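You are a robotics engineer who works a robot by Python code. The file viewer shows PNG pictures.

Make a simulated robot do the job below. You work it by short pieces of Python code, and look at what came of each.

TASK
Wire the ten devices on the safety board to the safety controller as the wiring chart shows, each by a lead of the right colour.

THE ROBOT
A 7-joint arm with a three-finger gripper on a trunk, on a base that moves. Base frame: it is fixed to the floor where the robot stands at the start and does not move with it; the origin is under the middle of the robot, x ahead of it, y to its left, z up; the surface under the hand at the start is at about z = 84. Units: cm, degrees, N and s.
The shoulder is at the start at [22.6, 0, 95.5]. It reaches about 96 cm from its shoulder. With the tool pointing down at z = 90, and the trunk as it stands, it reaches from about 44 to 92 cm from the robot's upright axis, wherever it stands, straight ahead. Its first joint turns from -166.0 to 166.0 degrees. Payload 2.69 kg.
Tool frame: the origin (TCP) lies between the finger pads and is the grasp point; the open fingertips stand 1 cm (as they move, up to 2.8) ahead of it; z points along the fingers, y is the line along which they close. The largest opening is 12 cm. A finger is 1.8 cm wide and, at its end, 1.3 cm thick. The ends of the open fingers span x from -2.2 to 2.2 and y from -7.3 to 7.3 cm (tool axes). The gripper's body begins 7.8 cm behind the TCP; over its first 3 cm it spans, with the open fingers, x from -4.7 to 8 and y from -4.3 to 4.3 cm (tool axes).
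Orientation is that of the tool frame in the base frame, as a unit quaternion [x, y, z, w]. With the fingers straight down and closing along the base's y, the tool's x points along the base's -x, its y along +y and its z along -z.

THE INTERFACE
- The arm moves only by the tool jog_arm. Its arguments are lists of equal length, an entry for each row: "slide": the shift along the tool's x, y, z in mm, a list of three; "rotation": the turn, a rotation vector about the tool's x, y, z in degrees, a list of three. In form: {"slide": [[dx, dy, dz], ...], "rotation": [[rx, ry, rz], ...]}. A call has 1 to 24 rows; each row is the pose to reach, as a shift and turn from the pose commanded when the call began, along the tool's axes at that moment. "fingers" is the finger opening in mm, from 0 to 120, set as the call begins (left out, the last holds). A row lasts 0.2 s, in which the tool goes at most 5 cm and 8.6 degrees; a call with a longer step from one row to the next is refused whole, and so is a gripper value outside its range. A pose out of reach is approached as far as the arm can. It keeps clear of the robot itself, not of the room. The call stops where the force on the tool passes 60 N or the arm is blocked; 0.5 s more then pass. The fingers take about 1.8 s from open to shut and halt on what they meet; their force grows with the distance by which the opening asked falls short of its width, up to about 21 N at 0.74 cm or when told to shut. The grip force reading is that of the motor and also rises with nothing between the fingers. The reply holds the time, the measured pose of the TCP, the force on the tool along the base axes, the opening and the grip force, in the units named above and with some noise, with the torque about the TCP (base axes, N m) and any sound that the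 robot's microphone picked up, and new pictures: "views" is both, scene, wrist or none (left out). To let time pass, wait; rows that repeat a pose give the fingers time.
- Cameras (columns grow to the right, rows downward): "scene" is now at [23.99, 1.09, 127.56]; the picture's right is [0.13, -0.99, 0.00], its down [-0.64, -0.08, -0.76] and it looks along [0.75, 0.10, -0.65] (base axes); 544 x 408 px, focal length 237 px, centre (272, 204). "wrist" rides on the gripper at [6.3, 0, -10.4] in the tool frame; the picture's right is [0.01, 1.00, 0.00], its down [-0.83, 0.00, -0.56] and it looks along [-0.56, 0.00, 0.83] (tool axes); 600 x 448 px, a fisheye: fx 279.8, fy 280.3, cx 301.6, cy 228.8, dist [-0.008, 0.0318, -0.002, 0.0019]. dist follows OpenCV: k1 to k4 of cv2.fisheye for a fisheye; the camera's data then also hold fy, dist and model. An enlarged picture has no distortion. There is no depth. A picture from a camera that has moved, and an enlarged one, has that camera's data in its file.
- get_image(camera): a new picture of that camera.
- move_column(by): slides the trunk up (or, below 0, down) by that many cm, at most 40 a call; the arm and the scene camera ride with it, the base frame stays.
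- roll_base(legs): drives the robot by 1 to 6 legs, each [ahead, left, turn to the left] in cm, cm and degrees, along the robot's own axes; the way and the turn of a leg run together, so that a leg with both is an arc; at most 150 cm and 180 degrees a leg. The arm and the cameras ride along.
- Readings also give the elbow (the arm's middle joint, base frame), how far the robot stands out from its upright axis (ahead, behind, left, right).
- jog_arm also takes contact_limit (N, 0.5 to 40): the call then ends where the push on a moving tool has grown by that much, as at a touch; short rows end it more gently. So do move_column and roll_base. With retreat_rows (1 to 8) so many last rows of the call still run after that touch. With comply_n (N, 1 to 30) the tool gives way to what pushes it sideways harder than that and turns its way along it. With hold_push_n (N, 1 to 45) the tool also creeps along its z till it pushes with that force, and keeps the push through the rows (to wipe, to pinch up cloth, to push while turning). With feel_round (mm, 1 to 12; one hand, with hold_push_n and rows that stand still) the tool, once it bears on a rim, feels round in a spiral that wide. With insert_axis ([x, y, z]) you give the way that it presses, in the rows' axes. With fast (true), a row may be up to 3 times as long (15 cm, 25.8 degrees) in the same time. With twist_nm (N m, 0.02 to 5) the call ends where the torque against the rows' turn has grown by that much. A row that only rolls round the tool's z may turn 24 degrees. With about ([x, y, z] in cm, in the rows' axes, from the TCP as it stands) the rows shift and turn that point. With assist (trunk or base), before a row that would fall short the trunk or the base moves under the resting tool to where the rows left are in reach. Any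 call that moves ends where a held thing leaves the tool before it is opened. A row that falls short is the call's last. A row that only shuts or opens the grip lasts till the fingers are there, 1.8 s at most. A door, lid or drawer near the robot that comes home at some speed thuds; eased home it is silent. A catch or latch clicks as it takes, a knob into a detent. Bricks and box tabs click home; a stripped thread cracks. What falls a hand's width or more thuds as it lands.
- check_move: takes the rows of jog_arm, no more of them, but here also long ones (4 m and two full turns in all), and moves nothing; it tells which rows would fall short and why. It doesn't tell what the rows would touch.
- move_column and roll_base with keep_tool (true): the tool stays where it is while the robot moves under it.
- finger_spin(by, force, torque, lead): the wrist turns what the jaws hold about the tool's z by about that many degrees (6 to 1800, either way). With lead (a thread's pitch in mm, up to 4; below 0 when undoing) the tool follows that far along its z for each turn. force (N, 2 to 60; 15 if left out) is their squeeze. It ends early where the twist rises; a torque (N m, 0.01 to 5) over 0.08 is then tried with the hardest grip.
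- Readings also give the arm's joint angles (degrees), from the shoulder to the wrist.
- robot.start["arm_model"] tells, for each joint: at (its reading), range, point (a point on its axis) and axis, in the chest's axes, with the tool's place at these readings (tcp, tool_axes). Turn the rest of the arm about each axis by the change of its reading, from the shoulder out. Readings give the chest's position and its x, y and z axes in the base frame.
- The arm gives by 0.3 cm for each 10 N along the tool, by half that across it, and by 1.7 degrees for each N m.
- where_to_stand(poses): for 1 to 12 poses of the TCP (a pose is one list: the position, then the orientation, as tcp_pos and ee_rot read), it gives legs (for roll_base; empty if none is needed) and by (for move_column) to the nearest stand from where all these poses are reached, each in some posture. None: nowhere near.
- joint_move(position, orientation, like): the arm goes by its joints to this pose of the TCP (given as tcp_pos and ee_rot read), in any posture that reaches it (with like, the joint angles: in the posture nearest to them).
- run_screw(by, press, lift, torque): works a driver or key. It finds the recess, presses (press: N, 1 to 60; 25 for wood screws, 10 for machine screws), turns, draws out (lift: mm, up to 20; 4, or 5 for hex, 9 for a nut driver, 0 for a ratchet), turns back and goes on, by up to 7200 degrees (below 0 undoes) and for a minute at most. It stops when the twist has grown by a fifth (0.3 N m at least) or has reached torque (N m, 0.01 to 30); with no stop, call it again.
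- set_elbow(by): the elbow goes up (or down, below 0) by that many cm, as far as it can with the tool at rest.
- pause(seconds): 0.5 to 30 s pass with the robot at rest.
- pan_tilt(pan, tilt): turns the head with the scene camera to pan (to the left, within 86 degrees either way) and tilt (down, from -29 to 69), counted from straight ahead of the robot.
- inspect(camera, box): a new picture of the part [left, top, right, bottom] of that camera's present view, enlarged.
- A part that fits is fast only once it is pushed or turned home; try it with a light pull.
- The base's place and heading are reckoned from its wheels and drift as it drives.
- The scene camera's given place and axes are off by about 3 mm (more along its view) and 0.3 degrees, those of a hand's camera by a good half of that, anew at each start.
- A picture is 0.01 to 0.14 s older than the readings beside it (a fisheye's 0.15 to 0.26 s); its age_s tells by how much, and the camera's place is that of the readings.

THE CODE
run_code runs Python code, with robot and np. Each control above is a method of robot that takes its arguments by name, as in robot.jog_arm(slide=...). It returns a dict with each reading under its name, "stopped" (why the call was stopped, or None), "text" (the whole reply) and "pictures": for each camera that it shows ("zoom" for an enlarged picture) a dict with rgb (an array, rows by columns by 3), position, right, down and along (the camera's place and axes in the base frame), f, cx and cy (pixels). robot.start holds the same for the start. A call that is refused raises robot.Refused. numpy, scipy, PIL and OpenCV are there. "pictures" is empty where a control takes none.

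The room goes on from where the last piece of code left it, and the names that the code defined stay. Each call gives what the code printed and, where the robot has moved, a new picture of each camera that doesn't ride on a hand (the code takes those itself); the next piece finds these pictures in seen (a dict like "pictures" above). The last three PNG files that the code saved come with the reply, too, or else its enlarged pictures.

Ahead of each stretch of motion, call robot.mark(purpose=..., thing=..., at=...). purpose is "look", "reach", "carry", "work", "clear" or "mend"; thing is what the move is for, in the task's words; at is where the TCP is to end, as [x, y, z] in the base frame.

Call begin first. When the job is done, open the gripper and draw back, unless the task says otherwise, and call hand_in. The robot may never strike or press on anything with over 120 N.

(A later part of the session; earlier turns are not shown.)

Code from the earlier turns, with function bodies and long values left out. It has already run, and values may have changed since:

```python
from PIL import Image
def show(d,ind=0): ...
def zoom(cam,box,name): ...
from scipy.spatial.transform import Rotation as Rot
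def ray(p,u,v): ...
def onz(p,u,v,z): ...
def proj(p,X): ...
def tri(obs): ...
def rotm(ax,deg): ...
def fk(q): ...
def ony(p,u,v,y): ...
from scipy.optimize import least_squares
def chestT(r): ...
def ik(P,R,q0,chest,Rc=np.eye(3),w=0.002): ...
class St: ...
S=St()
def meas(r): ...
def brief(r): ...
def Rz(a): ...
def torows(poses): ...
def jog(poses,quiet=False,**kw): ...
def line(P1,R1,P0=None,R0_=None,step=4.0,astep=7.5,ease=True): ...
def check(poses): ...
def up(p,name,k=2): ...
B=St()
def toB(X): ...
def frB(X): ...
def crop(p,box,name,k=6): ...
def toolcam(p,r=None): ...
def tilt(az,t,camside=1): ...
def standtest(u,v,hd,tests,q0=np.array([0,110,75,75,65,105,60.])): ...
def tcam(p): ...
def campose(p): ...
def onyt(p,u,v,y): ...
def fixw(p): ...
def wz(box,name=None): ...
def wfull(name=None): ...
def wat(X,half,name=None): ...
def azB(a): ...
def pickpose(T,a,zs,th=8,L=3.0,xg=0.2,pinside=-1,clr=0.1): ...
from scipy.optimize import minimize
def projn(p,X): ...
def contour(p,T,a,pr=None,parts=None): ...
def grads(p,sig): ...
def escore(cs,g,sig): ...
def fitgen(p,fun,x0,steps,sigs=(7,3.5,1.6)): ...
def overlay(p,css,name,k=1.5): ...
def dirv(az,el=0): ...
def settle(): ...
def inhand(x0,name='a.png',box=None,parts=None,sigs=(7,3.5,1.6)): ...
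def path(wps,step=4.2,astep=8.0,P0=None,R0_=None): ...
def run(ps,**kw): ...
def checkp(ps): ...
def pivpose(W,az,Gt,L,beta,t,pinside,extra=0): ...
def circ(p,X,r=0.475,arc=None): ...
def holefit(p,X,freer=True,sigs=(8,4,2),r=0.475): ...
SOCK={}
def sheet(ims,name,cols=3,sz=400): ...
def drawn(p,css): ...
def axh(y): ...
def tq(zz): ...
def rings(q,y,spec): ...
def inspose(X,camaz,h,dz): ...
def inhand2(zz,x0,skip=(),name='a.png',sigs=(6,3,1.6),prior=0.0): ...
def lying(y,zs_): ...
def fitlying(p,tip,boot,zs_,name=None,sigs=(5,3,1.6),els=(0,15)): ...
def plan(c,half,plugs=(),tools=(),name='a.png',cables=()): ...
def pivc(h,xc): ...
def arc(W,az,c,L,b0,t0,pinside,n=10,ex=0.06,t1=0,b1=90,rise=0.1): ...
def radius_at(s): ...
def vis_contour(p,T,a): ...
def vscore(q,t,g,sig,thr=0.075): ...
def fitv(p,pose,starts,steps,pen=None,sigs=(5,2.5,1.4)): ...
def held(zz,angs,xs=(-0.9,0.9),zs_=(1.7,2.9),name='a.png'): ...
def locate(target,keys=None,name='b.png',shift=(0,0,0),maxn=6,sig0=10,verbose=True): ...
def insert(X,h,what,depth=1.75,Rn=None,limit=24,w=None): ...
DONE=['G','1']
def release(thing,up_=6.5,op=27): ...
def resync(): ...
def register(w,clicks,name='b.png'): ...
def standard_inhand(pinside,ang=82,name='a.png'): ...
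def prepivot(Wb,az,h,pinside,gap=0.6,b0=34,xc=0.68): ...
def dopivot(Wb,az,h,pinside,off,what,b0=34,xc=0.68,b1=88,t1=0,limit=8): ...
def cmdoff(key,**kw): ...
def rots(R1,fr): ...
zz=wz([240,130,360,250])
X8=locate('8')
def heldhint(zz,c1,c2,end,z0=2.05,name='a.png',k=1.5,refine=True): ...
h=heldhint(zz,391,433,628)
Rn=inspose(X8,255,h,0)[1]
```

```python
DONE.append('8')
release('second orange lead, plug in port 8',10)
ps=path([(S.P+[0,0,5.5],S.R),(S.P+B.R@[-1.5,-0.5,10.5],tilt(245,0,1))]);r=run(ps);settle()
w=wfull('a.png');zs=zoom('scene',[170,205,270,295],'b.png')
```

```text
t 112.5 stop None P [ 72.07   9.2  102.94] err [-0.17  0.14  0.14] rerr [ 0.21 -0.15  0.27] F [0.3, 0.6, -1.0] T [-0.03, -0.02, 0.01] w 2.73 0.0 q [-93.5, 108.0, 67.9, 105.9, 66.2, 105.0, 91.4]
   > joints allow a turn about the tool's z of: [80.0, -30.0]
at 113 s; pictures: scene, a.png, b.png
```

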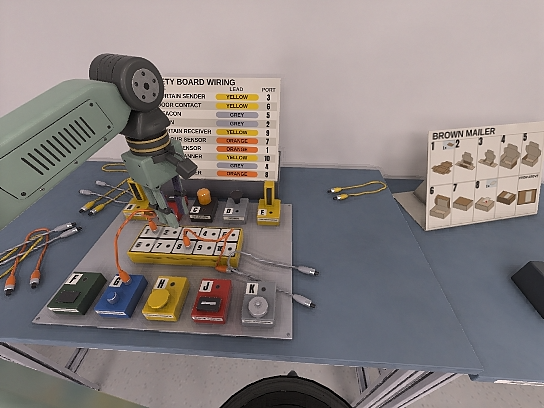

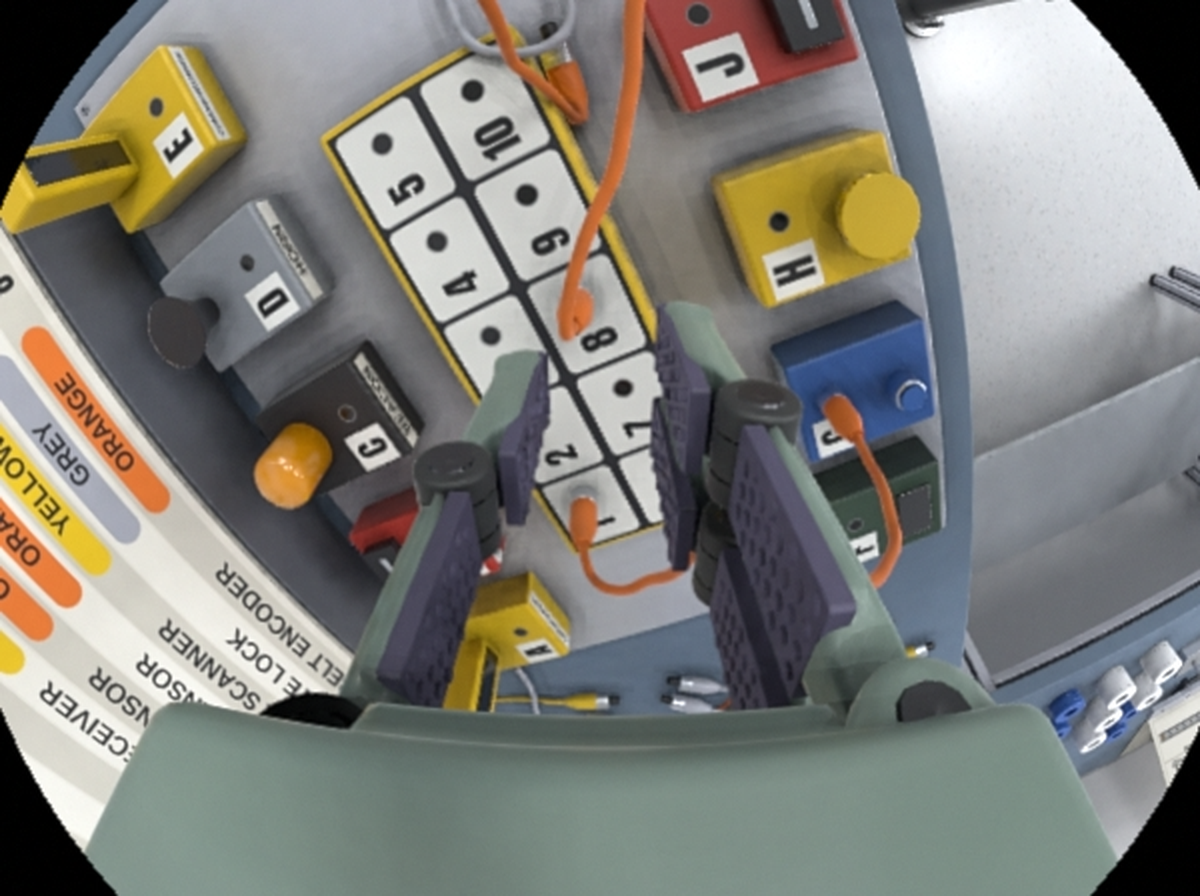

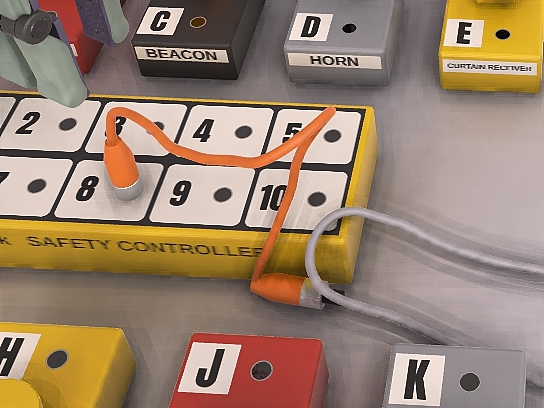

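```python
def dens(pl,n=12):
    pl=np.array(pl,float);return np.vstack([np.linspace(pl[i],pl[i+1],n,endpoint=False) for i in range(len(pl)-1)]+[pl[-1:]])
def curve3d(pa,A,pb,Bp):
    Bd=dens(Bp);rb=[ray(pb,*q) for q in Bd];out=[]
    for q in A:
        o,d=ray(pa,*q);e=[abs((o2-o)@np.cross(d,d2))/np.linalg.norm(np.cross(d,d2)) for o2,d2 in rb];j=int(np.argmin(e))
        X,_=tri([(pa,*q),(pb,*Bd[j])]);out.append(X);print(q,Bd[j].round(),toB(X),round(e[j],2))
    return np.array(out)
zq=wz([230,0,330,100],'a.png')
zs2=zoom('scene',[205,235,255,280],'b.png')
```

```text
at 113 s; pictures: a.png, b.png
```

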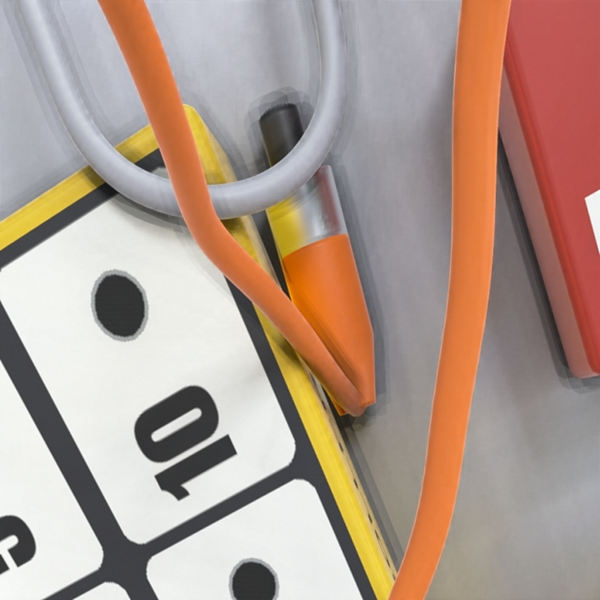

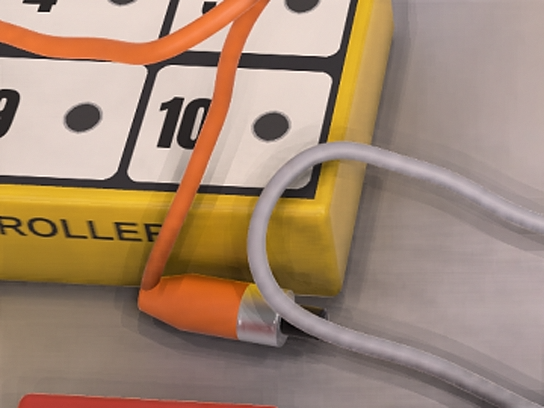

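```python
T,a=fitlying(zs2,(326,324),(141,298),84.5,None,els=(0,8),sigs=(4,2.5,1.6))
print('tri tip',toB(tri([(zq,278,113),(zs2,326,324)])[0]),'boot',toB(tri([(zq,356,408),(zs2,143,298)])[0]))
C=curve3d(zs2,[(152,280),(165,245),(182,205),(200,160),(218,105),(226,60),(240,25)],zq,[(360,408),(340,385),(305,340),(262,290),(212,240),(190,190),(160,105),(120,0)])
print('grey U');C2=curve3d(zs2,[(330,335),(280,305),(258,260),(262,210),(300,165),(350,151)],zq,[(335,20),(332,110),(305,170),(250,198),(190,202),(120,175),(70,115),(42,20)])
print(toB(onz(zq,119,304,88.72))-SOCK['10'],toB(onz(zs2,271,126,88.72))-SOCK['10'])
zb=zoom('scene',[215,235,335,325],'a.png')
```

```text
tip [ -5.86 -11.92  85.23] boot [-5.26 -6.86 85.34] az -96.8 el 1.3 score 0.272
tri tip [ -6.07 -11.96  85.49] boot [-5.41 -6.92 85.41]
(152, 280) [347. 393.] [-5.36 -7.26 86.18] 0.02
(165, 245) [325. 366.] [-5.21 -7.78 87.58] 0.01
(182, 205) [298. 332.] [-5.04 -8.4  89.11] 0.03
(200, 160) [258. 286.] [-4.8  -9.07 90.75] 0.02
(218, 105) [208. 232.] [-4.55 -9.73 92.68] 0.01
(226, 60) [178. 155.] [ -4.75 -10.25  94.69] 0.0
(240, 25) [143.  61.] [ -4.94 -10.81  96.21] 0.02
grey U
(330, 335) [235. 199.] [ -4.54 -11.61  82.72] 0.01
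(280, 305) [333.  88.] [ -7.17 -11.28  88.  ] 0.01
(258, 260) [333.  88.] [ -7.11 -10.92  89.83] 0.01
(262, 210) [240. 199.] [ -4.98 -10.5   88.99] 0.01
(300, 165) [149. 186.] [ -3.62 -11.27  89.17] 0.01
(350, 151) [ 78. 125.] [ -2.92 -12.49  88.96] 0.02
[-0.11  0.13  0.  ] [0.04 0.16 0.  ]
at 113 s; pictures: a.png
```

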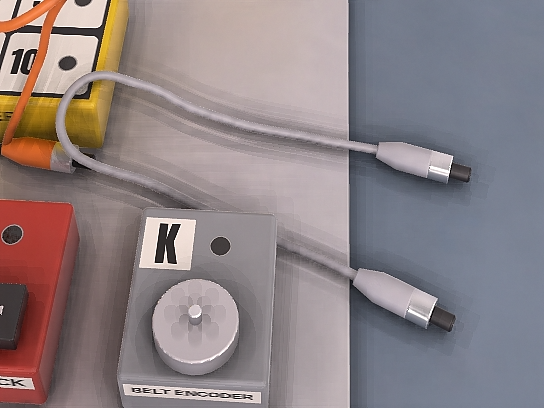

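```python
Wp=[(u/2,v/2) for u,v in [(636,0),(633,70),(624,140),(608,190),(590,230),(575,275),(566,325)]]
C3=curve3d(zs,[(120,110),(140,118),(160,137),(180,152),(205,159),(235,160),(262,161),(285,148)],w,Wp)
o,d=ray(zs,333,108)
for z_ in (96,97,98,99,100): print(z_,toB(o+d*(z_-o[2])/d[2]))
```

```text
(120, 110) [283. 160.] [-2.64 -1.11 95.9 ] 0.04
(140, 118) [288. 136.] [-3.76 -2.65 96.6 ] 0.02
(160, 137) [300. 103.] [-5.28 -4.2  97.02] 0.01
(180, 152) [311.  72.] [-6.58 -5.64 97.52] 0.02
(205, 159) [316.  38.] [-7.53 -7.22 98.23] 0.0
(235, 160) [318.   0.] [-8.29 -8.89 99.13] 0.07
(262, 161) [318.   0.] [-8.12 -9.46 98.6 ] 1.13
(285, 148) [318.   0.] [-7.85 -9.92 98.9 ] 2.25
96 [ -2.  -11.8  96. ]
97 [ -2.94 -12.08  97.  ]
98 [ -3.87 -12.35  98.  ]
99 [ -4.8  -12.63  99.  ]
100 [ -5.74 -12.9  100.  ]
at 113 s; pictures: none, as the robot has not moved
```

```python
Rc=tilt(270,50,1);Gc=frB([-4.7,-9.35,91.5]);Pc=Gc-Rc@[0.3,0,2.0]
pre=Pc-4.5*Rc[:,2]
Rs=rots(Rc,[.15,.55,.9])
ps=path([(frB([-3.5,-6,107]),Rs[0]),(frB([-4.5,-17,106]),Rs[1]),(Pc-11*Rc[:,2],Rs[2]),(pre,Rc)])
print(len(ps),checkp(ps+[(Pc,Rc)]))
for p_,R_ in ps: print(toB(p_+R_@[-2.2,0,2.8]))
```

```text
10 would fall short: row 7, 8, 9 (row 7: joint 2, 6 at its end (1 is at the shoulder); short by 1.7 cm and 5.0 degrees; another posture of the arm reaches the last pose; with assist the robot looks for a place from which the rows are in reach)
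[ -2.51   0.28 101.6 ]
[ -2.58  -2.64 104.25]
[ -2.87  -6.26 104.67]
[ -3.34 -10.01 104.71]
[ -3.83 -13.27 104.6 ]
[ -4.12 -14.55 103.86]
[ -4.38 -15.36 101.66]
[ -4.58 -15.42  99.11]
[ -4.67 -12.32  96.75]
[ -4.7  -10.58  95.79]
at 113 s; pictures: scene
```

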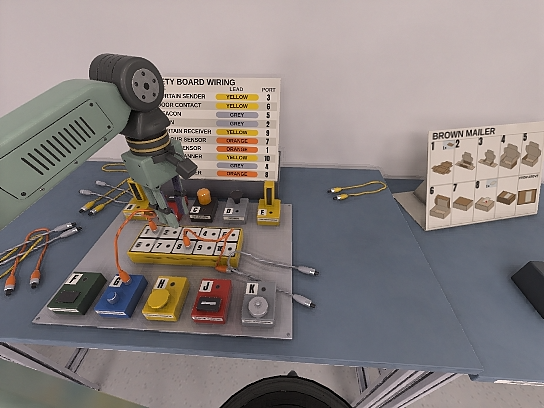

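```python
def curchest():
    r=S.last;return np.array(r['chest position']),Rz(r['robot x, y, heading'][2])
def feas(ps,verbose=True):
    c,Rc_=curchest();q=np.array(S.last['joint angles'],float);bad=0
    for P,R in ps:
        q,e=ik(P,R,q,c,Rc_);bad=max(bad,e)
        if verbose: print(toB(P),np.round(q),round(e,2))
    return bad
c_,Rc_=curchest()
for az in (240,255,270,285,300):
    out=[]
    for t in (40,50):
        R=tilt(az,t,1);P=Gc-R@[0.3,0,2.0]
        out+= [round(ik(P-d*R[:,2],R,np.array([-60,110,70,110,60,105,60.]),c_,Rc_)[1],1) for d in (0,5,10)]
    print(az,out)
```

```text
240 [np.float64(0.0), np.float64(0.0), np.float64(0.0), np.float64(0.7), np.float64(1.0), np.float64(0.7)]
255 [np.float64(0.0), np.float64(0.0), np.float64(0.0), np.float64(0.0), np.float64(0.0), np.float64(1.4)]
270 [np.float64(0.0), np.float64(0.0), np.float64(0.2), np.float64(0.0), np.float64(0.2), np.float64(3.1)]
285 [np.float64(0.0), np.float64(0.0), np.float64(1.5), np.float64(0.0), np.float64(1.2), np.float64(4.0)]
300 [np.float64(0.0), np.float64(0.0), np.float64(2.3), np.float64(0.0), np.float64(1.9), np.float64(4.6)]
at 113 s; pictures: none, as the robot has not moved
```

```python
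Rc=tilt(260,45,1);Pc=Gc-Rc@[0.3,0,2.0];pre=Pc-4.5*Rc[:,2]
ps=path([(frB([-3.8,-6,106]),tilt(250,4,1)),(frB([-5,-16,105]),tilt(256,18,1)),(frB([-6,-18.5,100]),tilt(260,36,1)),(pre,Rc)],step=3.6)
txt=checkp(ps+[(Pc,Rc)]);print(len(ps),txt)
for p_,R_ in ps: print(toB(p_+R_@[-2.2,0,2.8]))
if txt.startswith('every'):
    robot.mark(purpose='reach',thing="second orange lead, cable at its loose plug",at=Pc.tolist())
    r=run(ps,fingers=30);settle();w=wfull('a.png');zs=zoom('scene',[180,205,290,295],'b.png')
```

```text
10 every row is in reach
[ -2.61   0.25 101.19]
[ -2.86  -2.55 103.11]
[ -3.18  -5.8  103.43]
[ -3.55  -9.07 103.39]
[ -4.05 -12.29 103.16]
[ -4.68 -14.02 102.35]
[ -5.23 -14.96 100.37]
[ -5.36 -14.66  98.2 ]
[ -5.05 -11.75  96.54]
[ -4.85 -10.19  95.88]
t 115.5 stop None P [67.87 -3.54 96.21] err [-0.03 -0.   -0.1 ] rerr [0.05 0.16 0.14] F [-0.5, 0.5, 0.1] T [0.02, -0.04, -0.02] w 3.0 0.1 q [-66.4, 122.1, 84.0, 135.2, 84.4, 111.2, 30.3]
   > joints allow a turn about the tool's z of: [140.0, -200.0]
at 116 s; pictures: scene, a.png, b.png
```

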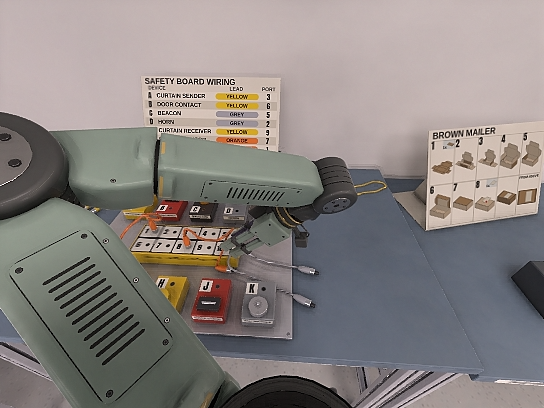

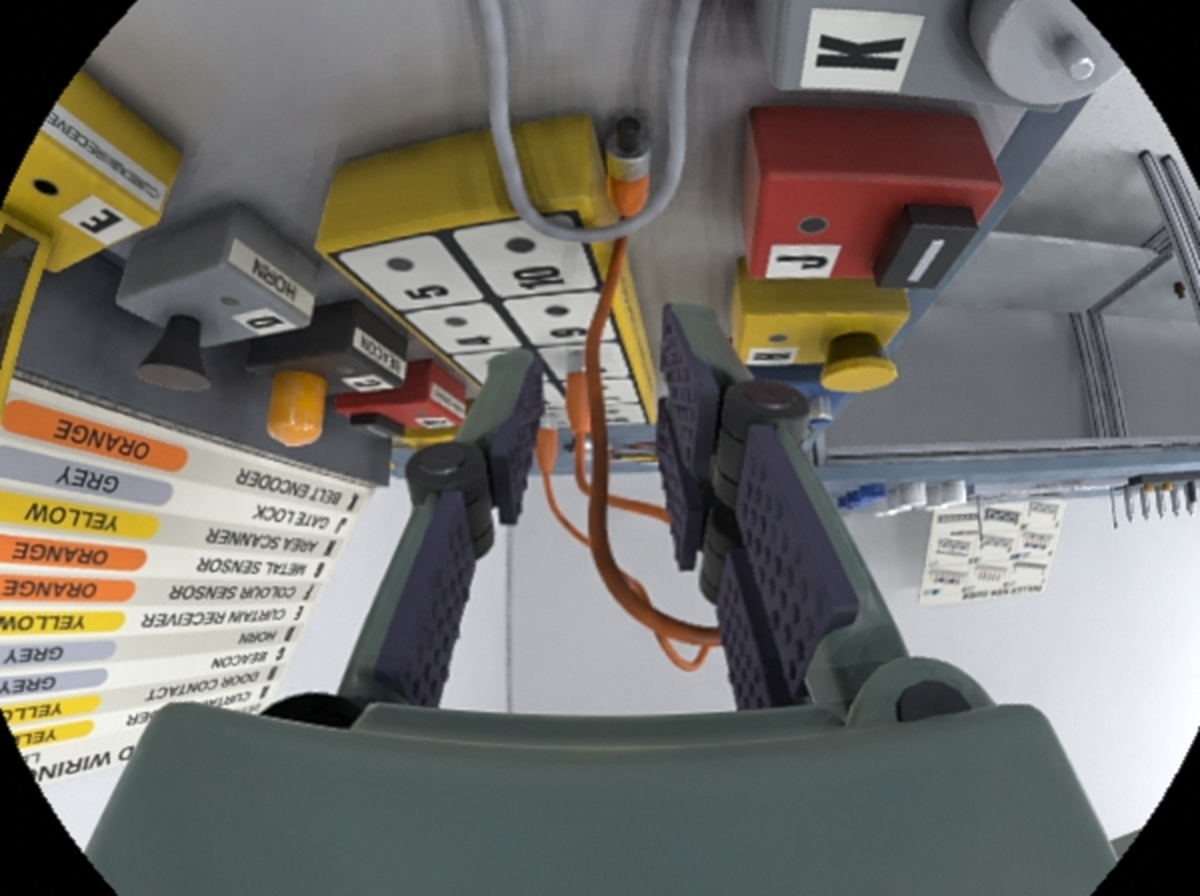

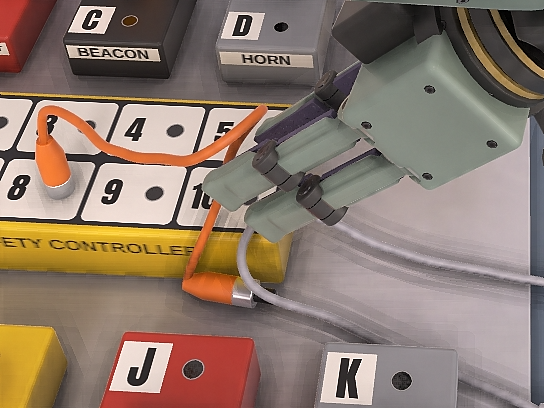

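```python
r=jog(line(Pc,Rc,step=1.6),contact_limit=4,quiet=True)
r=jog([(S.P,S.R)],fingers=0)
gt=np.array([0.3,0,2.0])
def at(Gb,R): return frB(Gb)-R@gt,R
ps=path([at([-5.6,-8.6,95],tilt(260,40,1)),at([-5.5,-9,101.5],tilt(262,28,1)),at([0,-16,102.5],tilt(268,24,1))],step=2.6)
txt=checkp(ps);print(len(ps),txt)
if txt.startswith('every') and r['grip_width']>0.15:
    robot.mark(purpose='carry',thing="second orange lead, loose plug by its cable",at=at([2,-16,90],tilt(270,10,1))[0].tolist())
    r=run(ps);settle();w=wfull('a.png');zs=zoom('scene',[180,185,320,305],'b.png')
```

```text
t 119.1 stop None P [68.74 -0.53 93.03] err [-0.27  0.02 -0.1 ] rerr [0.02 0.14 0.23] F [0.1, 0.0, 0.8] T [-0.01, 0.03, -0.01] w 0.38 20.9 q [-69.6, 119.7, 89.1, 136.4, 91.4, 108.1, 32.1]
   > mean force: [-0.33, 0.15, -0.1]
   > joints allow a turn about the tool's z of: [140.0, -200.0]
9 every row is in reach
t 121.3 stop None P [ 72.78  -7.18 104.43] err [ 0.04  0.16 -0.02] rerr [ 0.05 -0.11 -0.04] F [0.9, 1.0, -1.1] T [0.04, -0.01, -0.01] w 0.38 21.3 q [-65.7, 117.6, 71.3, 112.5, 72.3, 114.3, 38.7]
   > joints allow a turn about the tool's z of: [130.0, -40.0]
at 123 s; pictures: scene, a.png, b.png
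```

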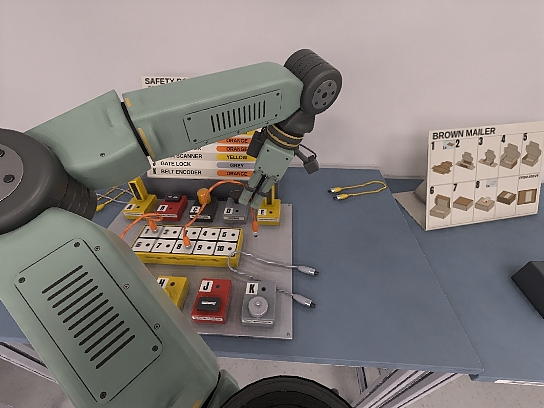

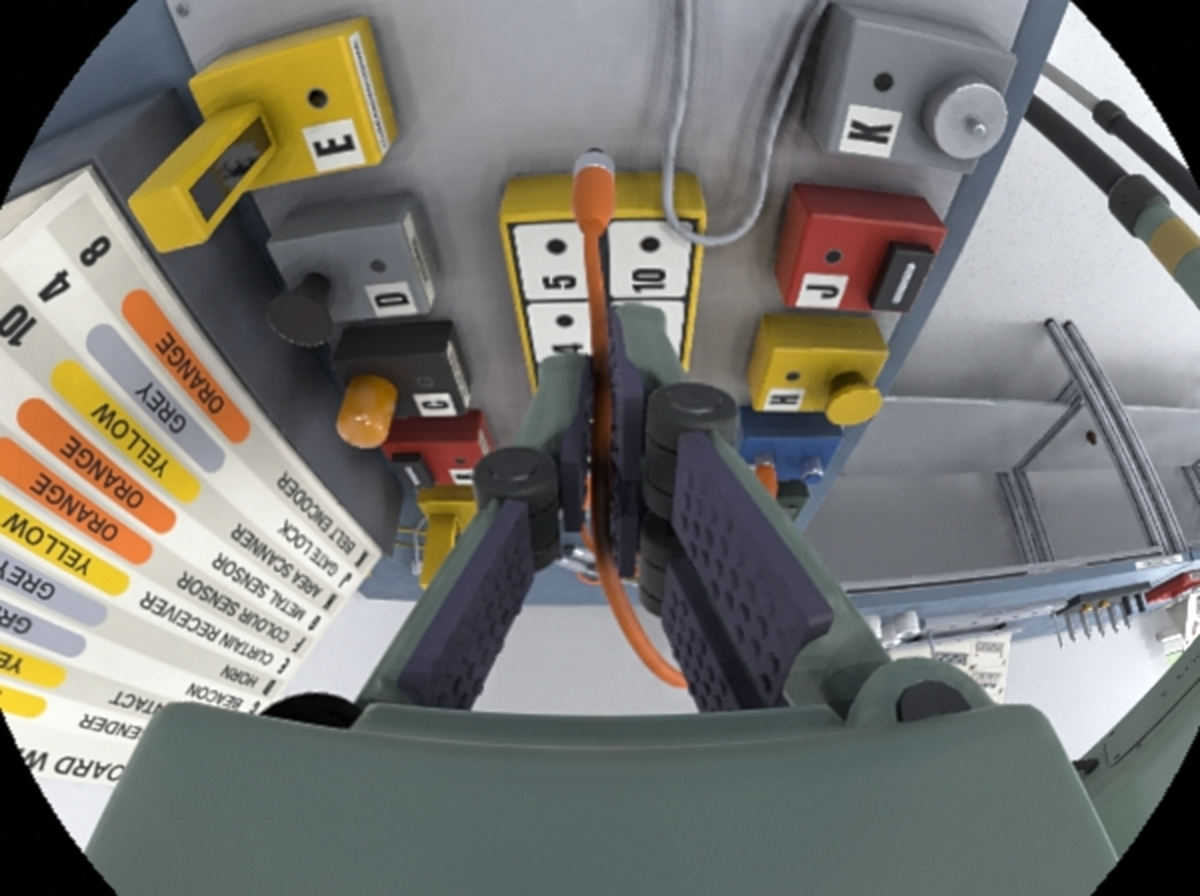

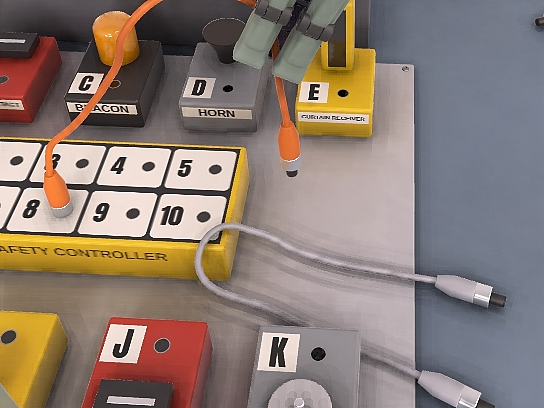

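```python
def fit2(views,T0,a0,sigs=(6,3,1.5),names=None):
    """fit a free plug in several pictures; each may have a small image shift"""
    e1=np.cross(a0,[1,0,0] if abs(a0[0])<.8 else [0,0,1]);e1/=np.linalg.norm(e1);e2=np.cross(a0,e1)
    def pose(y):
        a=a0+np.tan(np.radians(y[3]))*e1+np.tan(np.radians(y[4]))*e2;a/=np.linalg.norm(a);return y[:3]+2.5*a,a
    y=np.r_[T0-2.5*a0,0,0,np.zeros(2*(len(views)-1))]
    for s in sigs:
        G=[grads(p,s) for p in views]
        def cost(y):
            T,a=pose(y);c=0
            for i,(p,g) in enumerate(zip(views,G)):
                sh=0 if i==0 else y[3+2*i]*np.array(p['right'])+y[4+2*i]*np.array(p['down'])
                c-=vscore(*vis_contour(p,T+sh,a),g,s)*1500/(p['f']/np.linalg.norm(T-p['position'])*15)
            return c+0.02*np.sum((y[5:]/0.2)**2)
        for rep in range(2):
            st=np.r_[.15,.15,.15,3,3,np.full(len(y)-5,.1)]*s/6
            y=minimize(cost,y,method='Nelder-Mead',options=dict(initial_simplex=np.vstack([y,y+np.diag(st)]),xatol=3e-3,fatol=1e-4,maxfev=900)).x
    T,a=pose(y);ims=[]
    for i,p in enumerate(views):
        sh=0 if i==0 else y[3+2*i]*np.array(p['right'])+y[4+2*i]*np.array(p['down'])
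        ims.append(drawn(p,[{0:vis_contour(p,T+sh,a)[0]}]))
    if names: sheet(ims,names,cols=len(views),sz=600)
    print('tip',toB(T),'axis',B.R.T@a,'off vertical',round(np.degrees(np.arccos(-a[2])),1),'shift',y[5:]);return T,a
T0=tri([(w,594/2,157/2),(zs,292,174)])[0];B0=tri([(w,594/2,228/2),(zs,287,122)])[0];print(toB(T0),toB(B0))
zq=wat((T0+B0)/2,42);c=proj(seen['scene'] if False else robot.get_image(camera='scene')['pictures']['scene'],(T0+B0)/2)
zs2=zoom('scene',[int(c[0]-25),int(c[1]-20),int(c[0]+25),int(c[1]+20)],'b.png')
T,a=fit2([zq,zs2],T0,(T0-B0)/np.linalg.norm(T0-B0),names='a.png')
print('in tool',w['R'].T@(T-w['P']))
```

```text
[  0.25 -16.42  91.26] [  0.22 -16.41  96.47]
tip [  0.18 -15.99  90.8 ] axis [-0.01  0.   -1.  ] off vertical 0.6 shift [ 0.4 -0.3]
in tool [ 5.15 -0.21 12.65]
at 123 s; pictures: b.png, a.png
```

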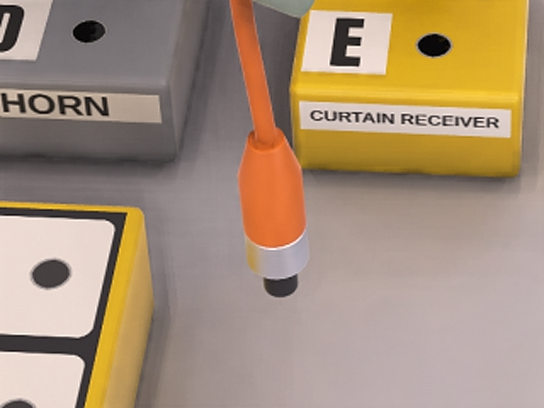

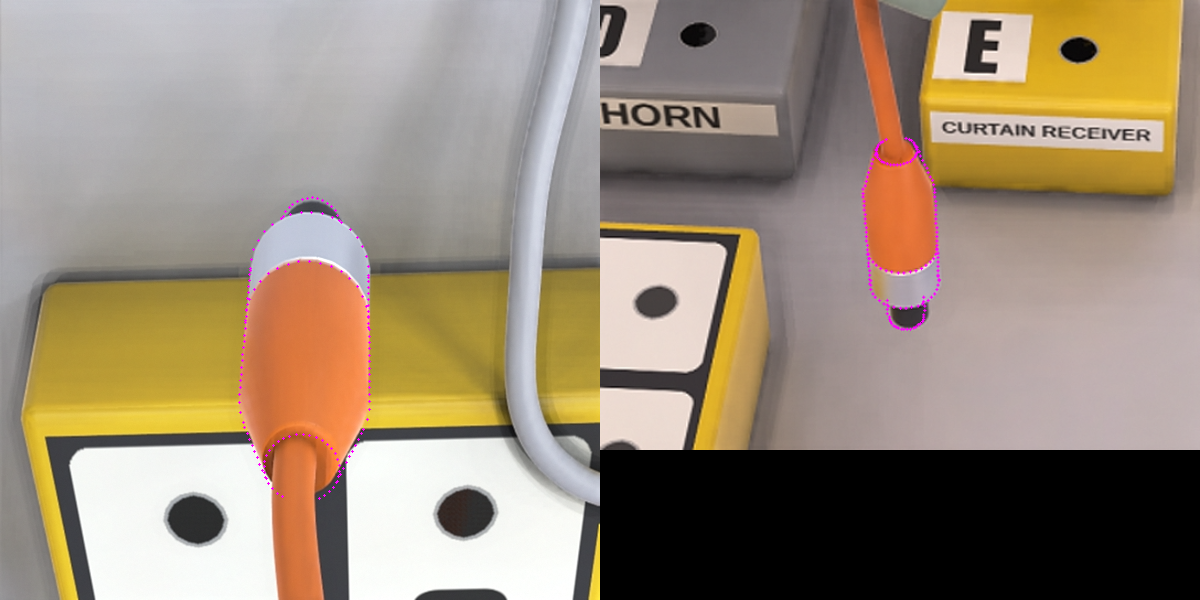

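```python
hang=T-w['P']
XK=frB(SOCK['K'])
best=None
for az,t in [(268,24),(275,24),(285,22),(260,22)]:
    R=tilt(az,t,1);print(az,t,feas([(XK+[0,0,1.0]-Rz(az-268)@hang,R),(XK+[0,0,-0.8]-Rz(az-268)@hang,R)]))
```

```text
[-12.06 -19.9  102.65] [-73. 119.  60. 133.  58. 112.  22.] 0.0
[-12.06 -19.9  100.85] [-73. 118.  62. 135.  60. 110.  21.] 0.0
268 24 0.00037911677719145787
[-12.   -19.93 102.65] [-73. 121.  62. 131.  56. 111.  17.] 0.0
[-12.   -19.93 100.85] [-73. 120.  65. 133.  58. 109.  16.] 0.0
275 24 0.0004004045809913188
[-11.91 -19.96 102.65] [-75. 123.  64. 129.  53. 109.  11.] 0.0
[-11.91 -19.96 100.85] [-74. 122.  66. 130.  55. 107.  10.] 0.0
285 22 0.00044219421661541444
[-12.12 -19.86 102.65] [-74. 115.  57. 134.  60. 112.  29.] 0.0
[-12.12 -19.86 100.85] [-74. 115.  59. 136.  62. 111.  28.] 0.0
260 22 0.0003680525139904751
at 123 s; pictures: none, as the robot has not moved
```

```python
def glide(P1,R1,n,lift=0):
    P0,R0_=S.P.copy(),S.R.copy();rv=Rot.from_matrix(R1@R0_.T).as_rotvec();out=[]
    for t in np.arange(1,n+1)/n:
        s=10*t**3-15*t**4+6*t**5;out.append((P0+(np.array(P1)-P0)*s+[0,0,lift*4*s*(1-s)],Rot.from_rotvec(rv*s).as_matrix()@R0_))
    return out
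Pk=XK+[0,0,1.1]-hang-(w['P']-S.P)
robot.mark(purpose='carry',thing='second orange lead, second plug to device K',at=(Pk-[0,0,1.8]).tolist())
ps=glide(Pk,S.R,10,lift=1.0);r=run(ps);settle()
def looks(X,half=42):
    w=wfull();zq=wat(X,half);sc=robot.get_image(camera='scene')['pictures']['scene'];c=proj(sc,X)
    zs2=robot.inspect(camera='scene',box=[int(c[0]-28),int(c[1]-24),int(c[0]+28),int(c[1]+24)])['pictures']['zoom'];return w,zq,zs2
w,zq,zs2=looks(XK+[0,0,2.6])
T,a=fit2([zq,zs2],w['P']+hang,np.array([0,0,-1.]),names='a.png',sigs=(10,5,2.5,1.5))
Image.fromarray(zq['rgb']).save('b.png');Image.fromarray(zs2['rgb']).save('c.png')
```

```text
t 125.0 stop None P [ 60.25  -8.47 102.67] err [-0.09  0.12 -0.08] rerr [0.15 0.08 0.17] F [0.2, 0.1, 0.1] T [0.01, -0.02, -0.02] w 0.38 21.0 q [-72.0, 117.7, 59.9, 132.5, 58.3, 113.4, 21.0]
   > joints allow a turn about the tool's z of: [150.0, 0.0]
tip [-11.79 -19.63  89.09] axis [ 0.   -0.01 -1.  ] off vertical 0.5 shift [ 0.16 -0.09]
at 126 s; pictures: scene, a.png, b.png, c.png
```

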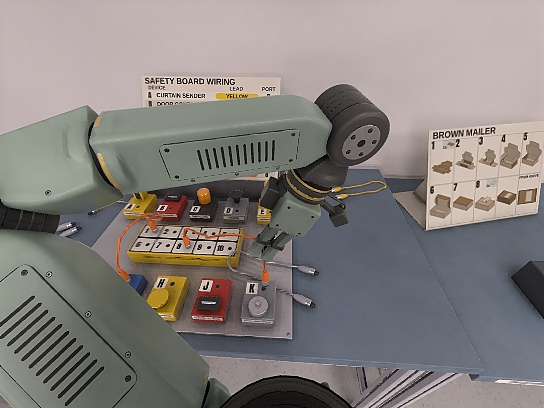

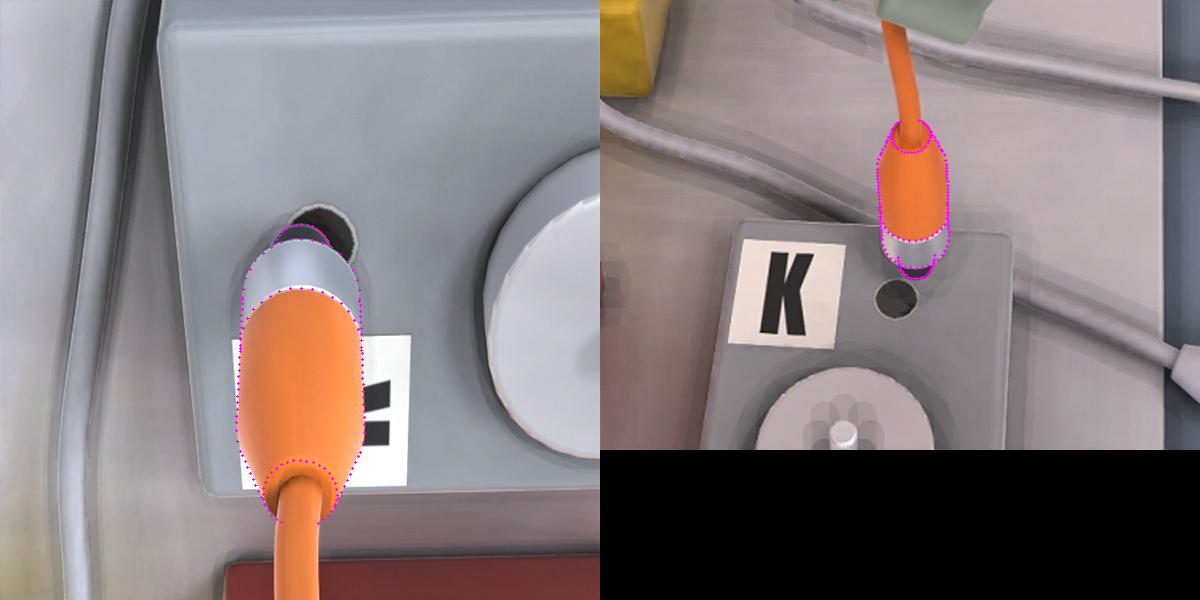

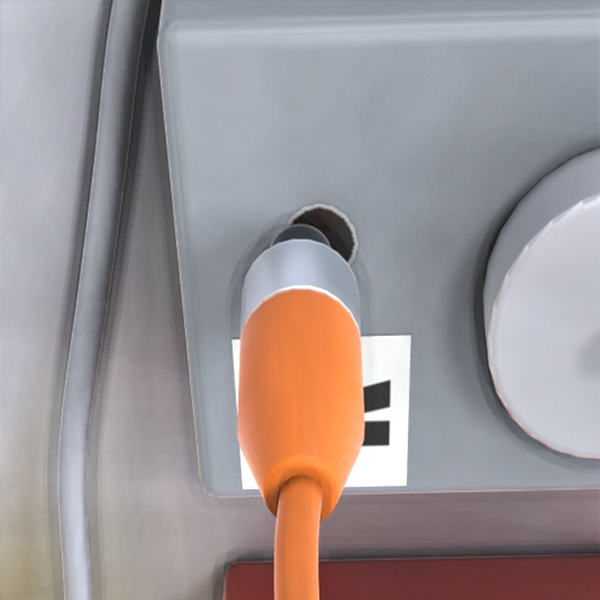

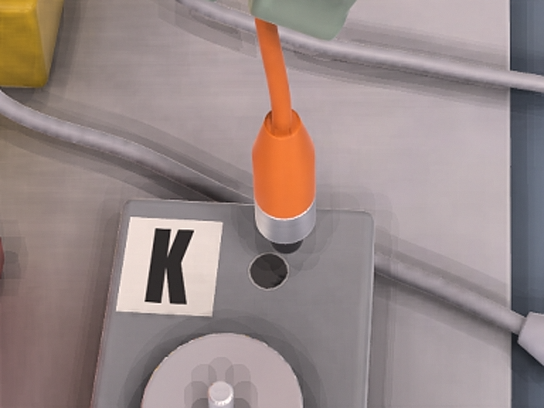

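```python
def dangle_offset(XK,T0,hw=None,name='a.png'):
    w,zq,zs2=looks(XK+[0,0,2.6])
    T,a=fit2([zq,zs2],T0,np.array([0,0,-1.]),names=name,sigs=(5,2.5,1.5))
    return w,zq,zs2,T,a
Hw,_,_=holefit(zq,onz(zq,322,238,88.0),freer=False,r=0.46,sigs=(2.5,1.5));Hs,_,_=holefit(zs2,onz(zs2,268,271,88.0),freer=False,r=0.46,sigs=(3,1.5))
hq=projn(zq,Hw[None])[0];hs=projn(zs2,Hs[None])[0];print(hq,hs,toB(Hw),toB(Hs))
H3=tri([(zq,*hq),(zs2,*hs)])[0];print('hole',toB(H3))
def tip3(T,zq,zs2,sh): return tri([(zq,*projn(zq,T[None])[0]),(zs2,*projn(zs2,(T+sh[0]*np.array(zs2['right'])+sh[1]*np.array(zs2['down']))[None])[0])])[0]
T3=tip3(T,zq,zs2,(0.16,-0.09));print('tip',toB(T3),'hole-tip',B.R.T@(H3-T3))
robot.pause(seconds=0.8)
w2,zq2,zs22,T2,a2=dangle_offset(XK,T)
```

```text
[319.46 244.21] [268.78 271.09] [-12.01 -19.2   88.  ] [-11.94 -19.32  88.  ]
hole [-12.03 -19.32  88.19]
tip [-11.81 -19.79  89.35] hole-tip [-0.22  0.47 -1.16]
tip [-11.82 -19.63  89.08] axis [-0.   -0.01 -1.  ] off vertical 0.4 shift [ 0.17 -0.13]
at 127 s; pictures: scene, a.png
```

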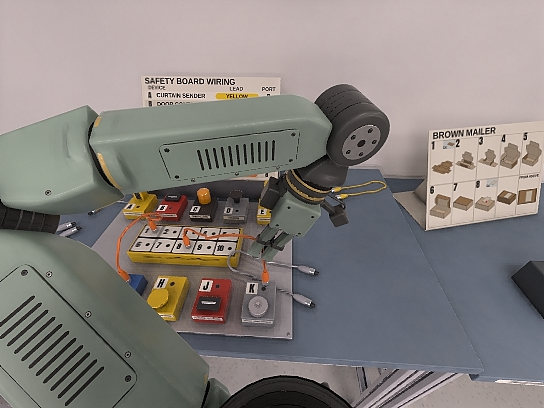

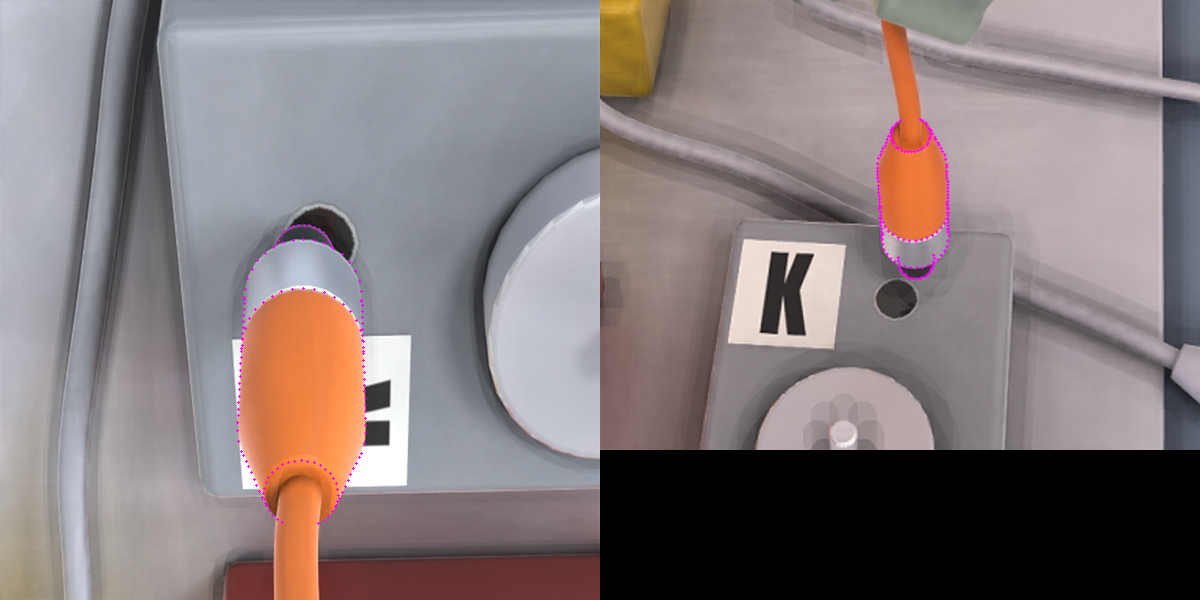

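```python
ps=glide(S.P+B.R@[-0.21,0.45,-0.82],S.R,4);r=run(ps);settle()
w,zq,zs2,T,a=dangle_offset(XK,T+B.R@[-0.21,0.45,-0.82])
Image.fromarray(zs2['rgb']).resize((1088,int(zs2['rgb'].shape[0]*2)),Image.BICUBIC).save('b.png')
print('hole by wrist',toB(Hw))
```

```text
t 127.7 stop None P [ 60.09  -8.04 102.06] err [-0.12  0.07  0.13] rerr [0.15 0.08 0.17] F [0.8, -0.3, -0.4] T [-0.01, -0.02, -0.02] w 0.38 20.7 q [-72.9, 116.9, 60.3, 133.8, 59.1, 113.0, 21.1]
   > joints allow a turn about the tool's z of: [150.0, 0.0]
tip [-12.03 -19.18  88.24] axis [-0.   -0.01 -1.  ] off vertical 0.5 shift [ 0.11 -0.15]
hole by wrist [-12.01 -19.2   88.  ]
at 128 s; pictures: scene, a.png, b.png
```

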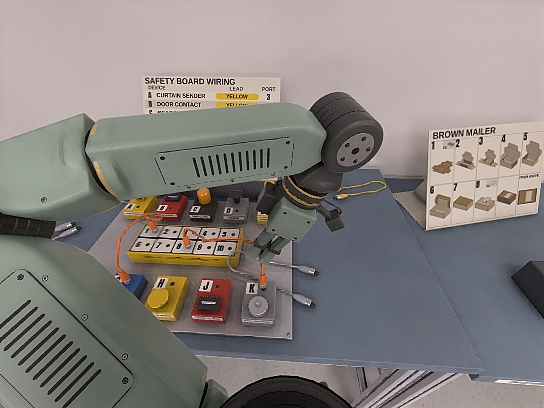

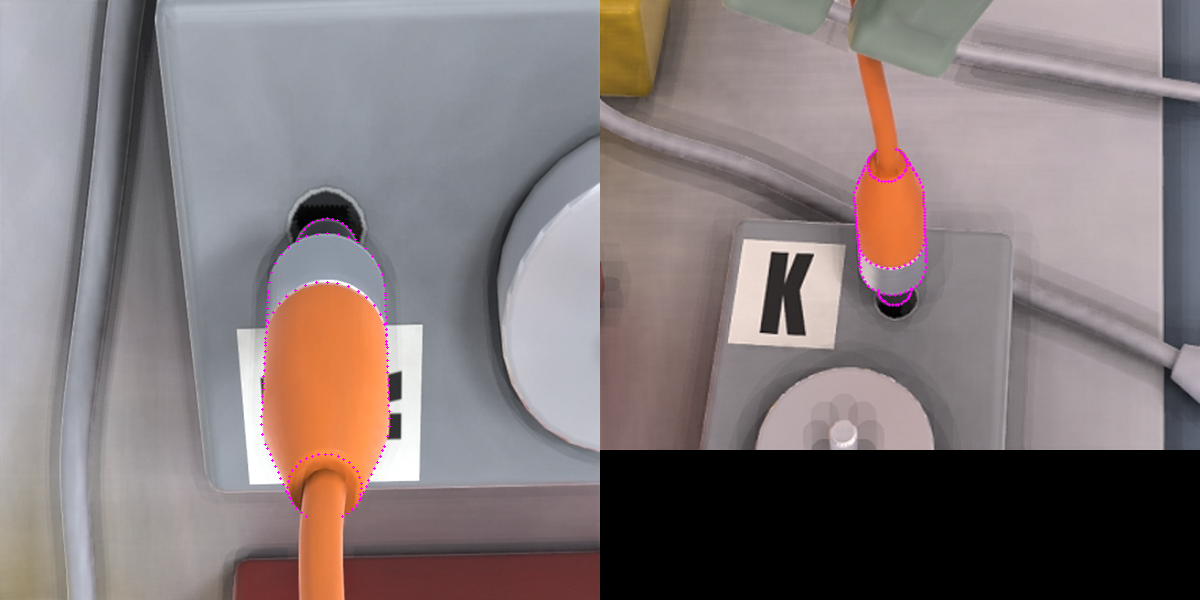

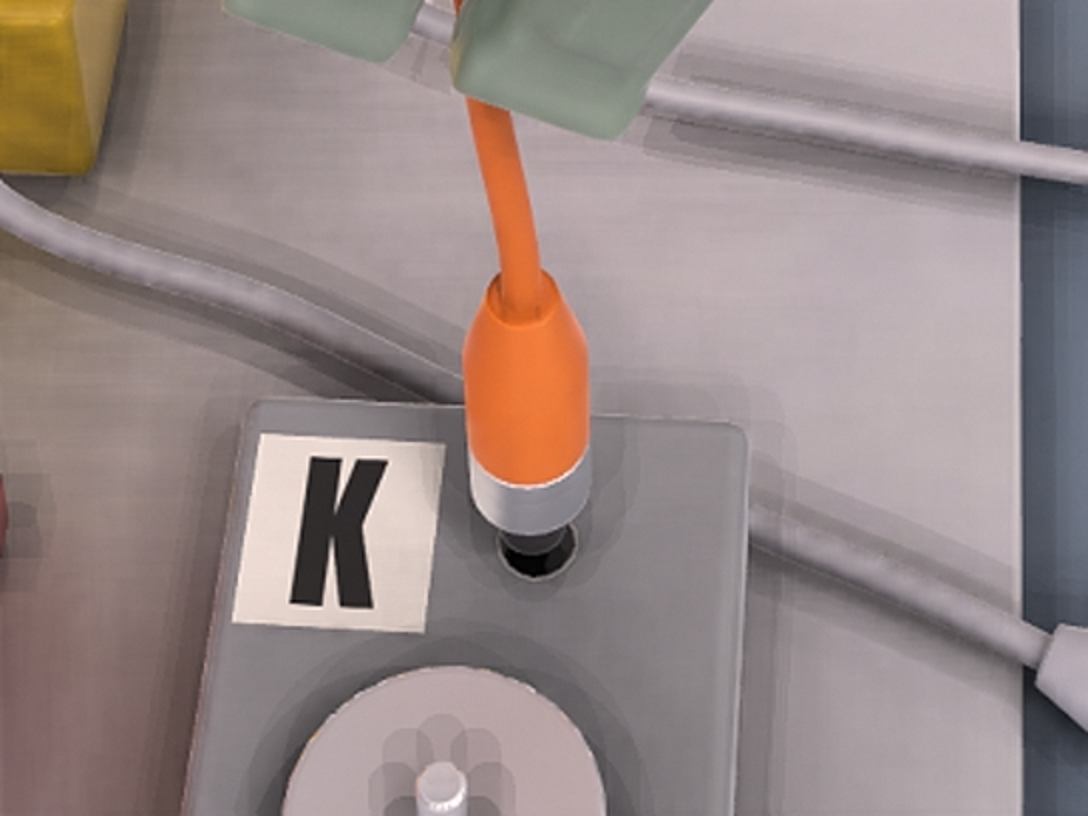

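```python
robot.mark(purpose='work',thing='second orange lead: lower its plug into device K',at=(S.P-[0,0,1.2]).tolist())
ps=glide(S.P+B.R@[0,-0.02,-1.15],S.R,6);r=run(ps);settle()
w,zq,zs2,T,a=dangle_offset(XK,T+[0,0,-0.9])
Image.fromarray(zs2['rgb']).resize((1088,int(zs2['rgb'].shape[0]*2)),Image.BICUBIC).save('b.png')
```

```text
t 129.8 stop None P [ 60.15  -7.94 100.76] err [-0.06  0.19 -0.02] rerr [0.15 0.08 0.17] F [-0.1, -0.8, 0.4] T [0.02, -0.02, 0.01] w 0.38 20.8 q [-72.6, 116.3, 62.0, 135.0, 60.4, 111.9, 20.3]
   > joints allow a turn about the tool's z of: [150.0, -10.0]
tip [-11.91 -18.97  87.36] axis [ 0.07 -0.03 -1.  ] off vertical 4.4 shift [0.1  0.05]
at 130 s; pictures: scene, a.png, b.png
```

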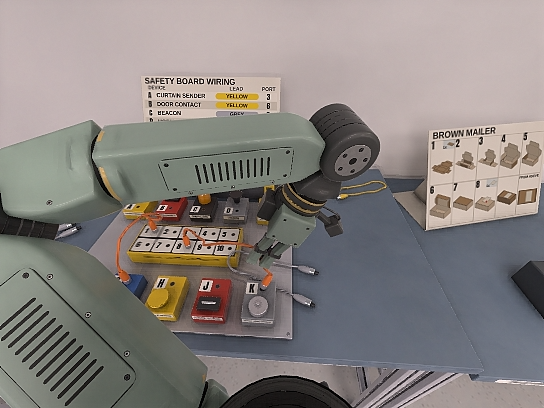

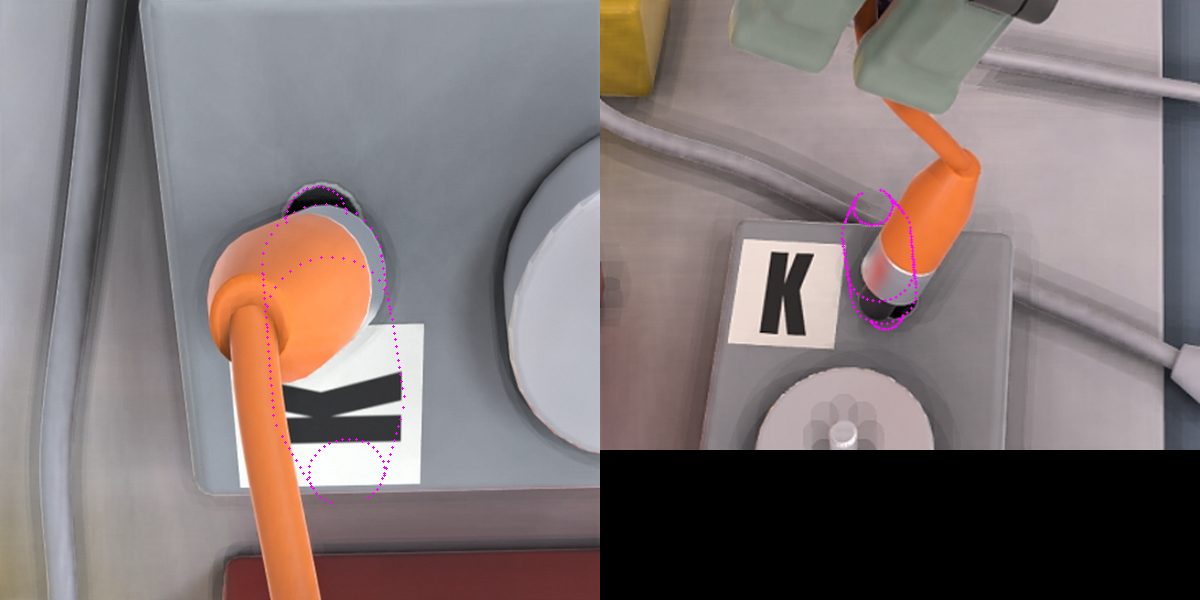

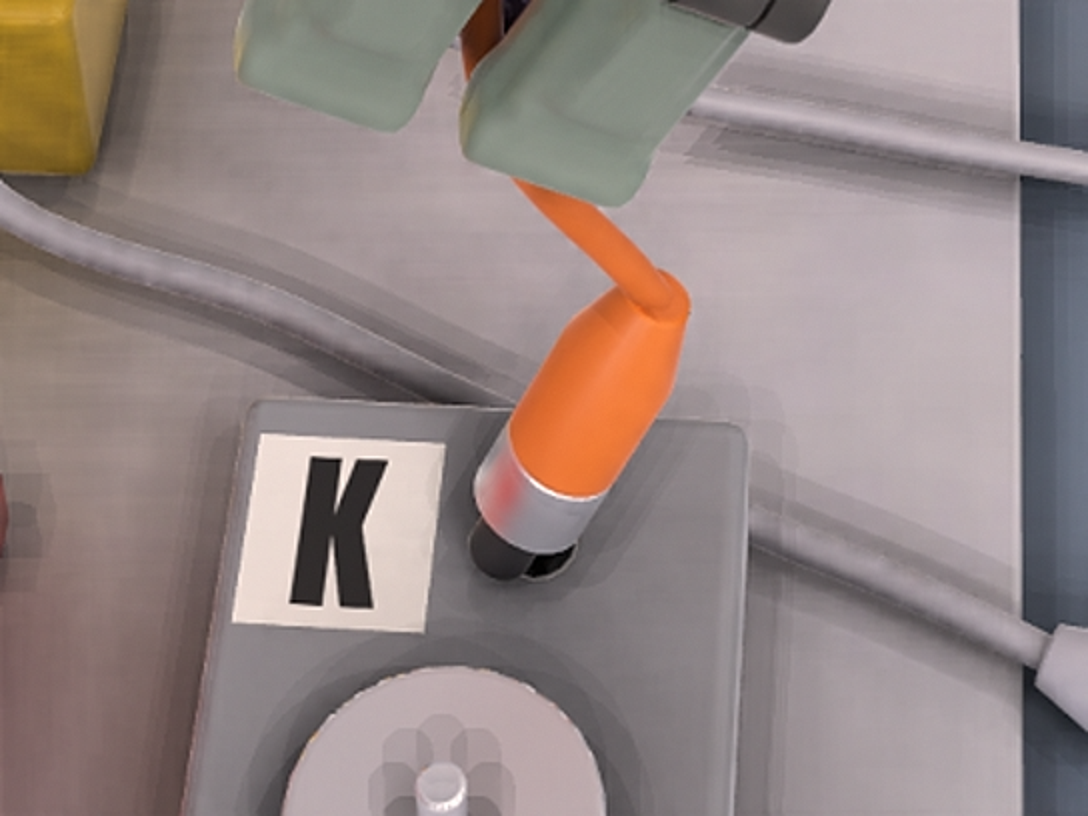

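```python
robot.mark(purpose='mend',thing='second orange lead: lower its plug into device K again',at=(S.P+[0,0,0.3]).tolist())
ps=glide(S.P+B.R@[0,-0.07,1.1],S.R,6);r=run(ps);robot.pause(seconds=1.0)
w,zq,zs2,T,a=dangle_offset(XK,frB([-12.03,-19.25,88.24]))
Image.fromarray(zs2['rgb']).resize((1088,int(zs2['rgb'].shape[0]*2)),Image.BICUBIC).save('b.png')
```

```text
t 131.8 stop None P [ 60.09  -8.25 101.69] err [-0.1  -0.05 -0.19] rerr [0.15 0.08 0.17] F [0.5, -0.5, -0.3] T [-0.02, -0.02, 0.0] w 0.38 21.2 q [-72.6, 116.9, 60.5, 133.9, 59.1, 112.8, 20.7]
   > joints allow a turn about the tool's z of: [150.0, 0.0]
tip [-12.07 -19.33  88.19] axis [-0.01 -0.01 -1.  ] off vertical 0.6 shift [ 0.12 -0.09]
at 134 s; pictures: scene, a.png, b.png
```

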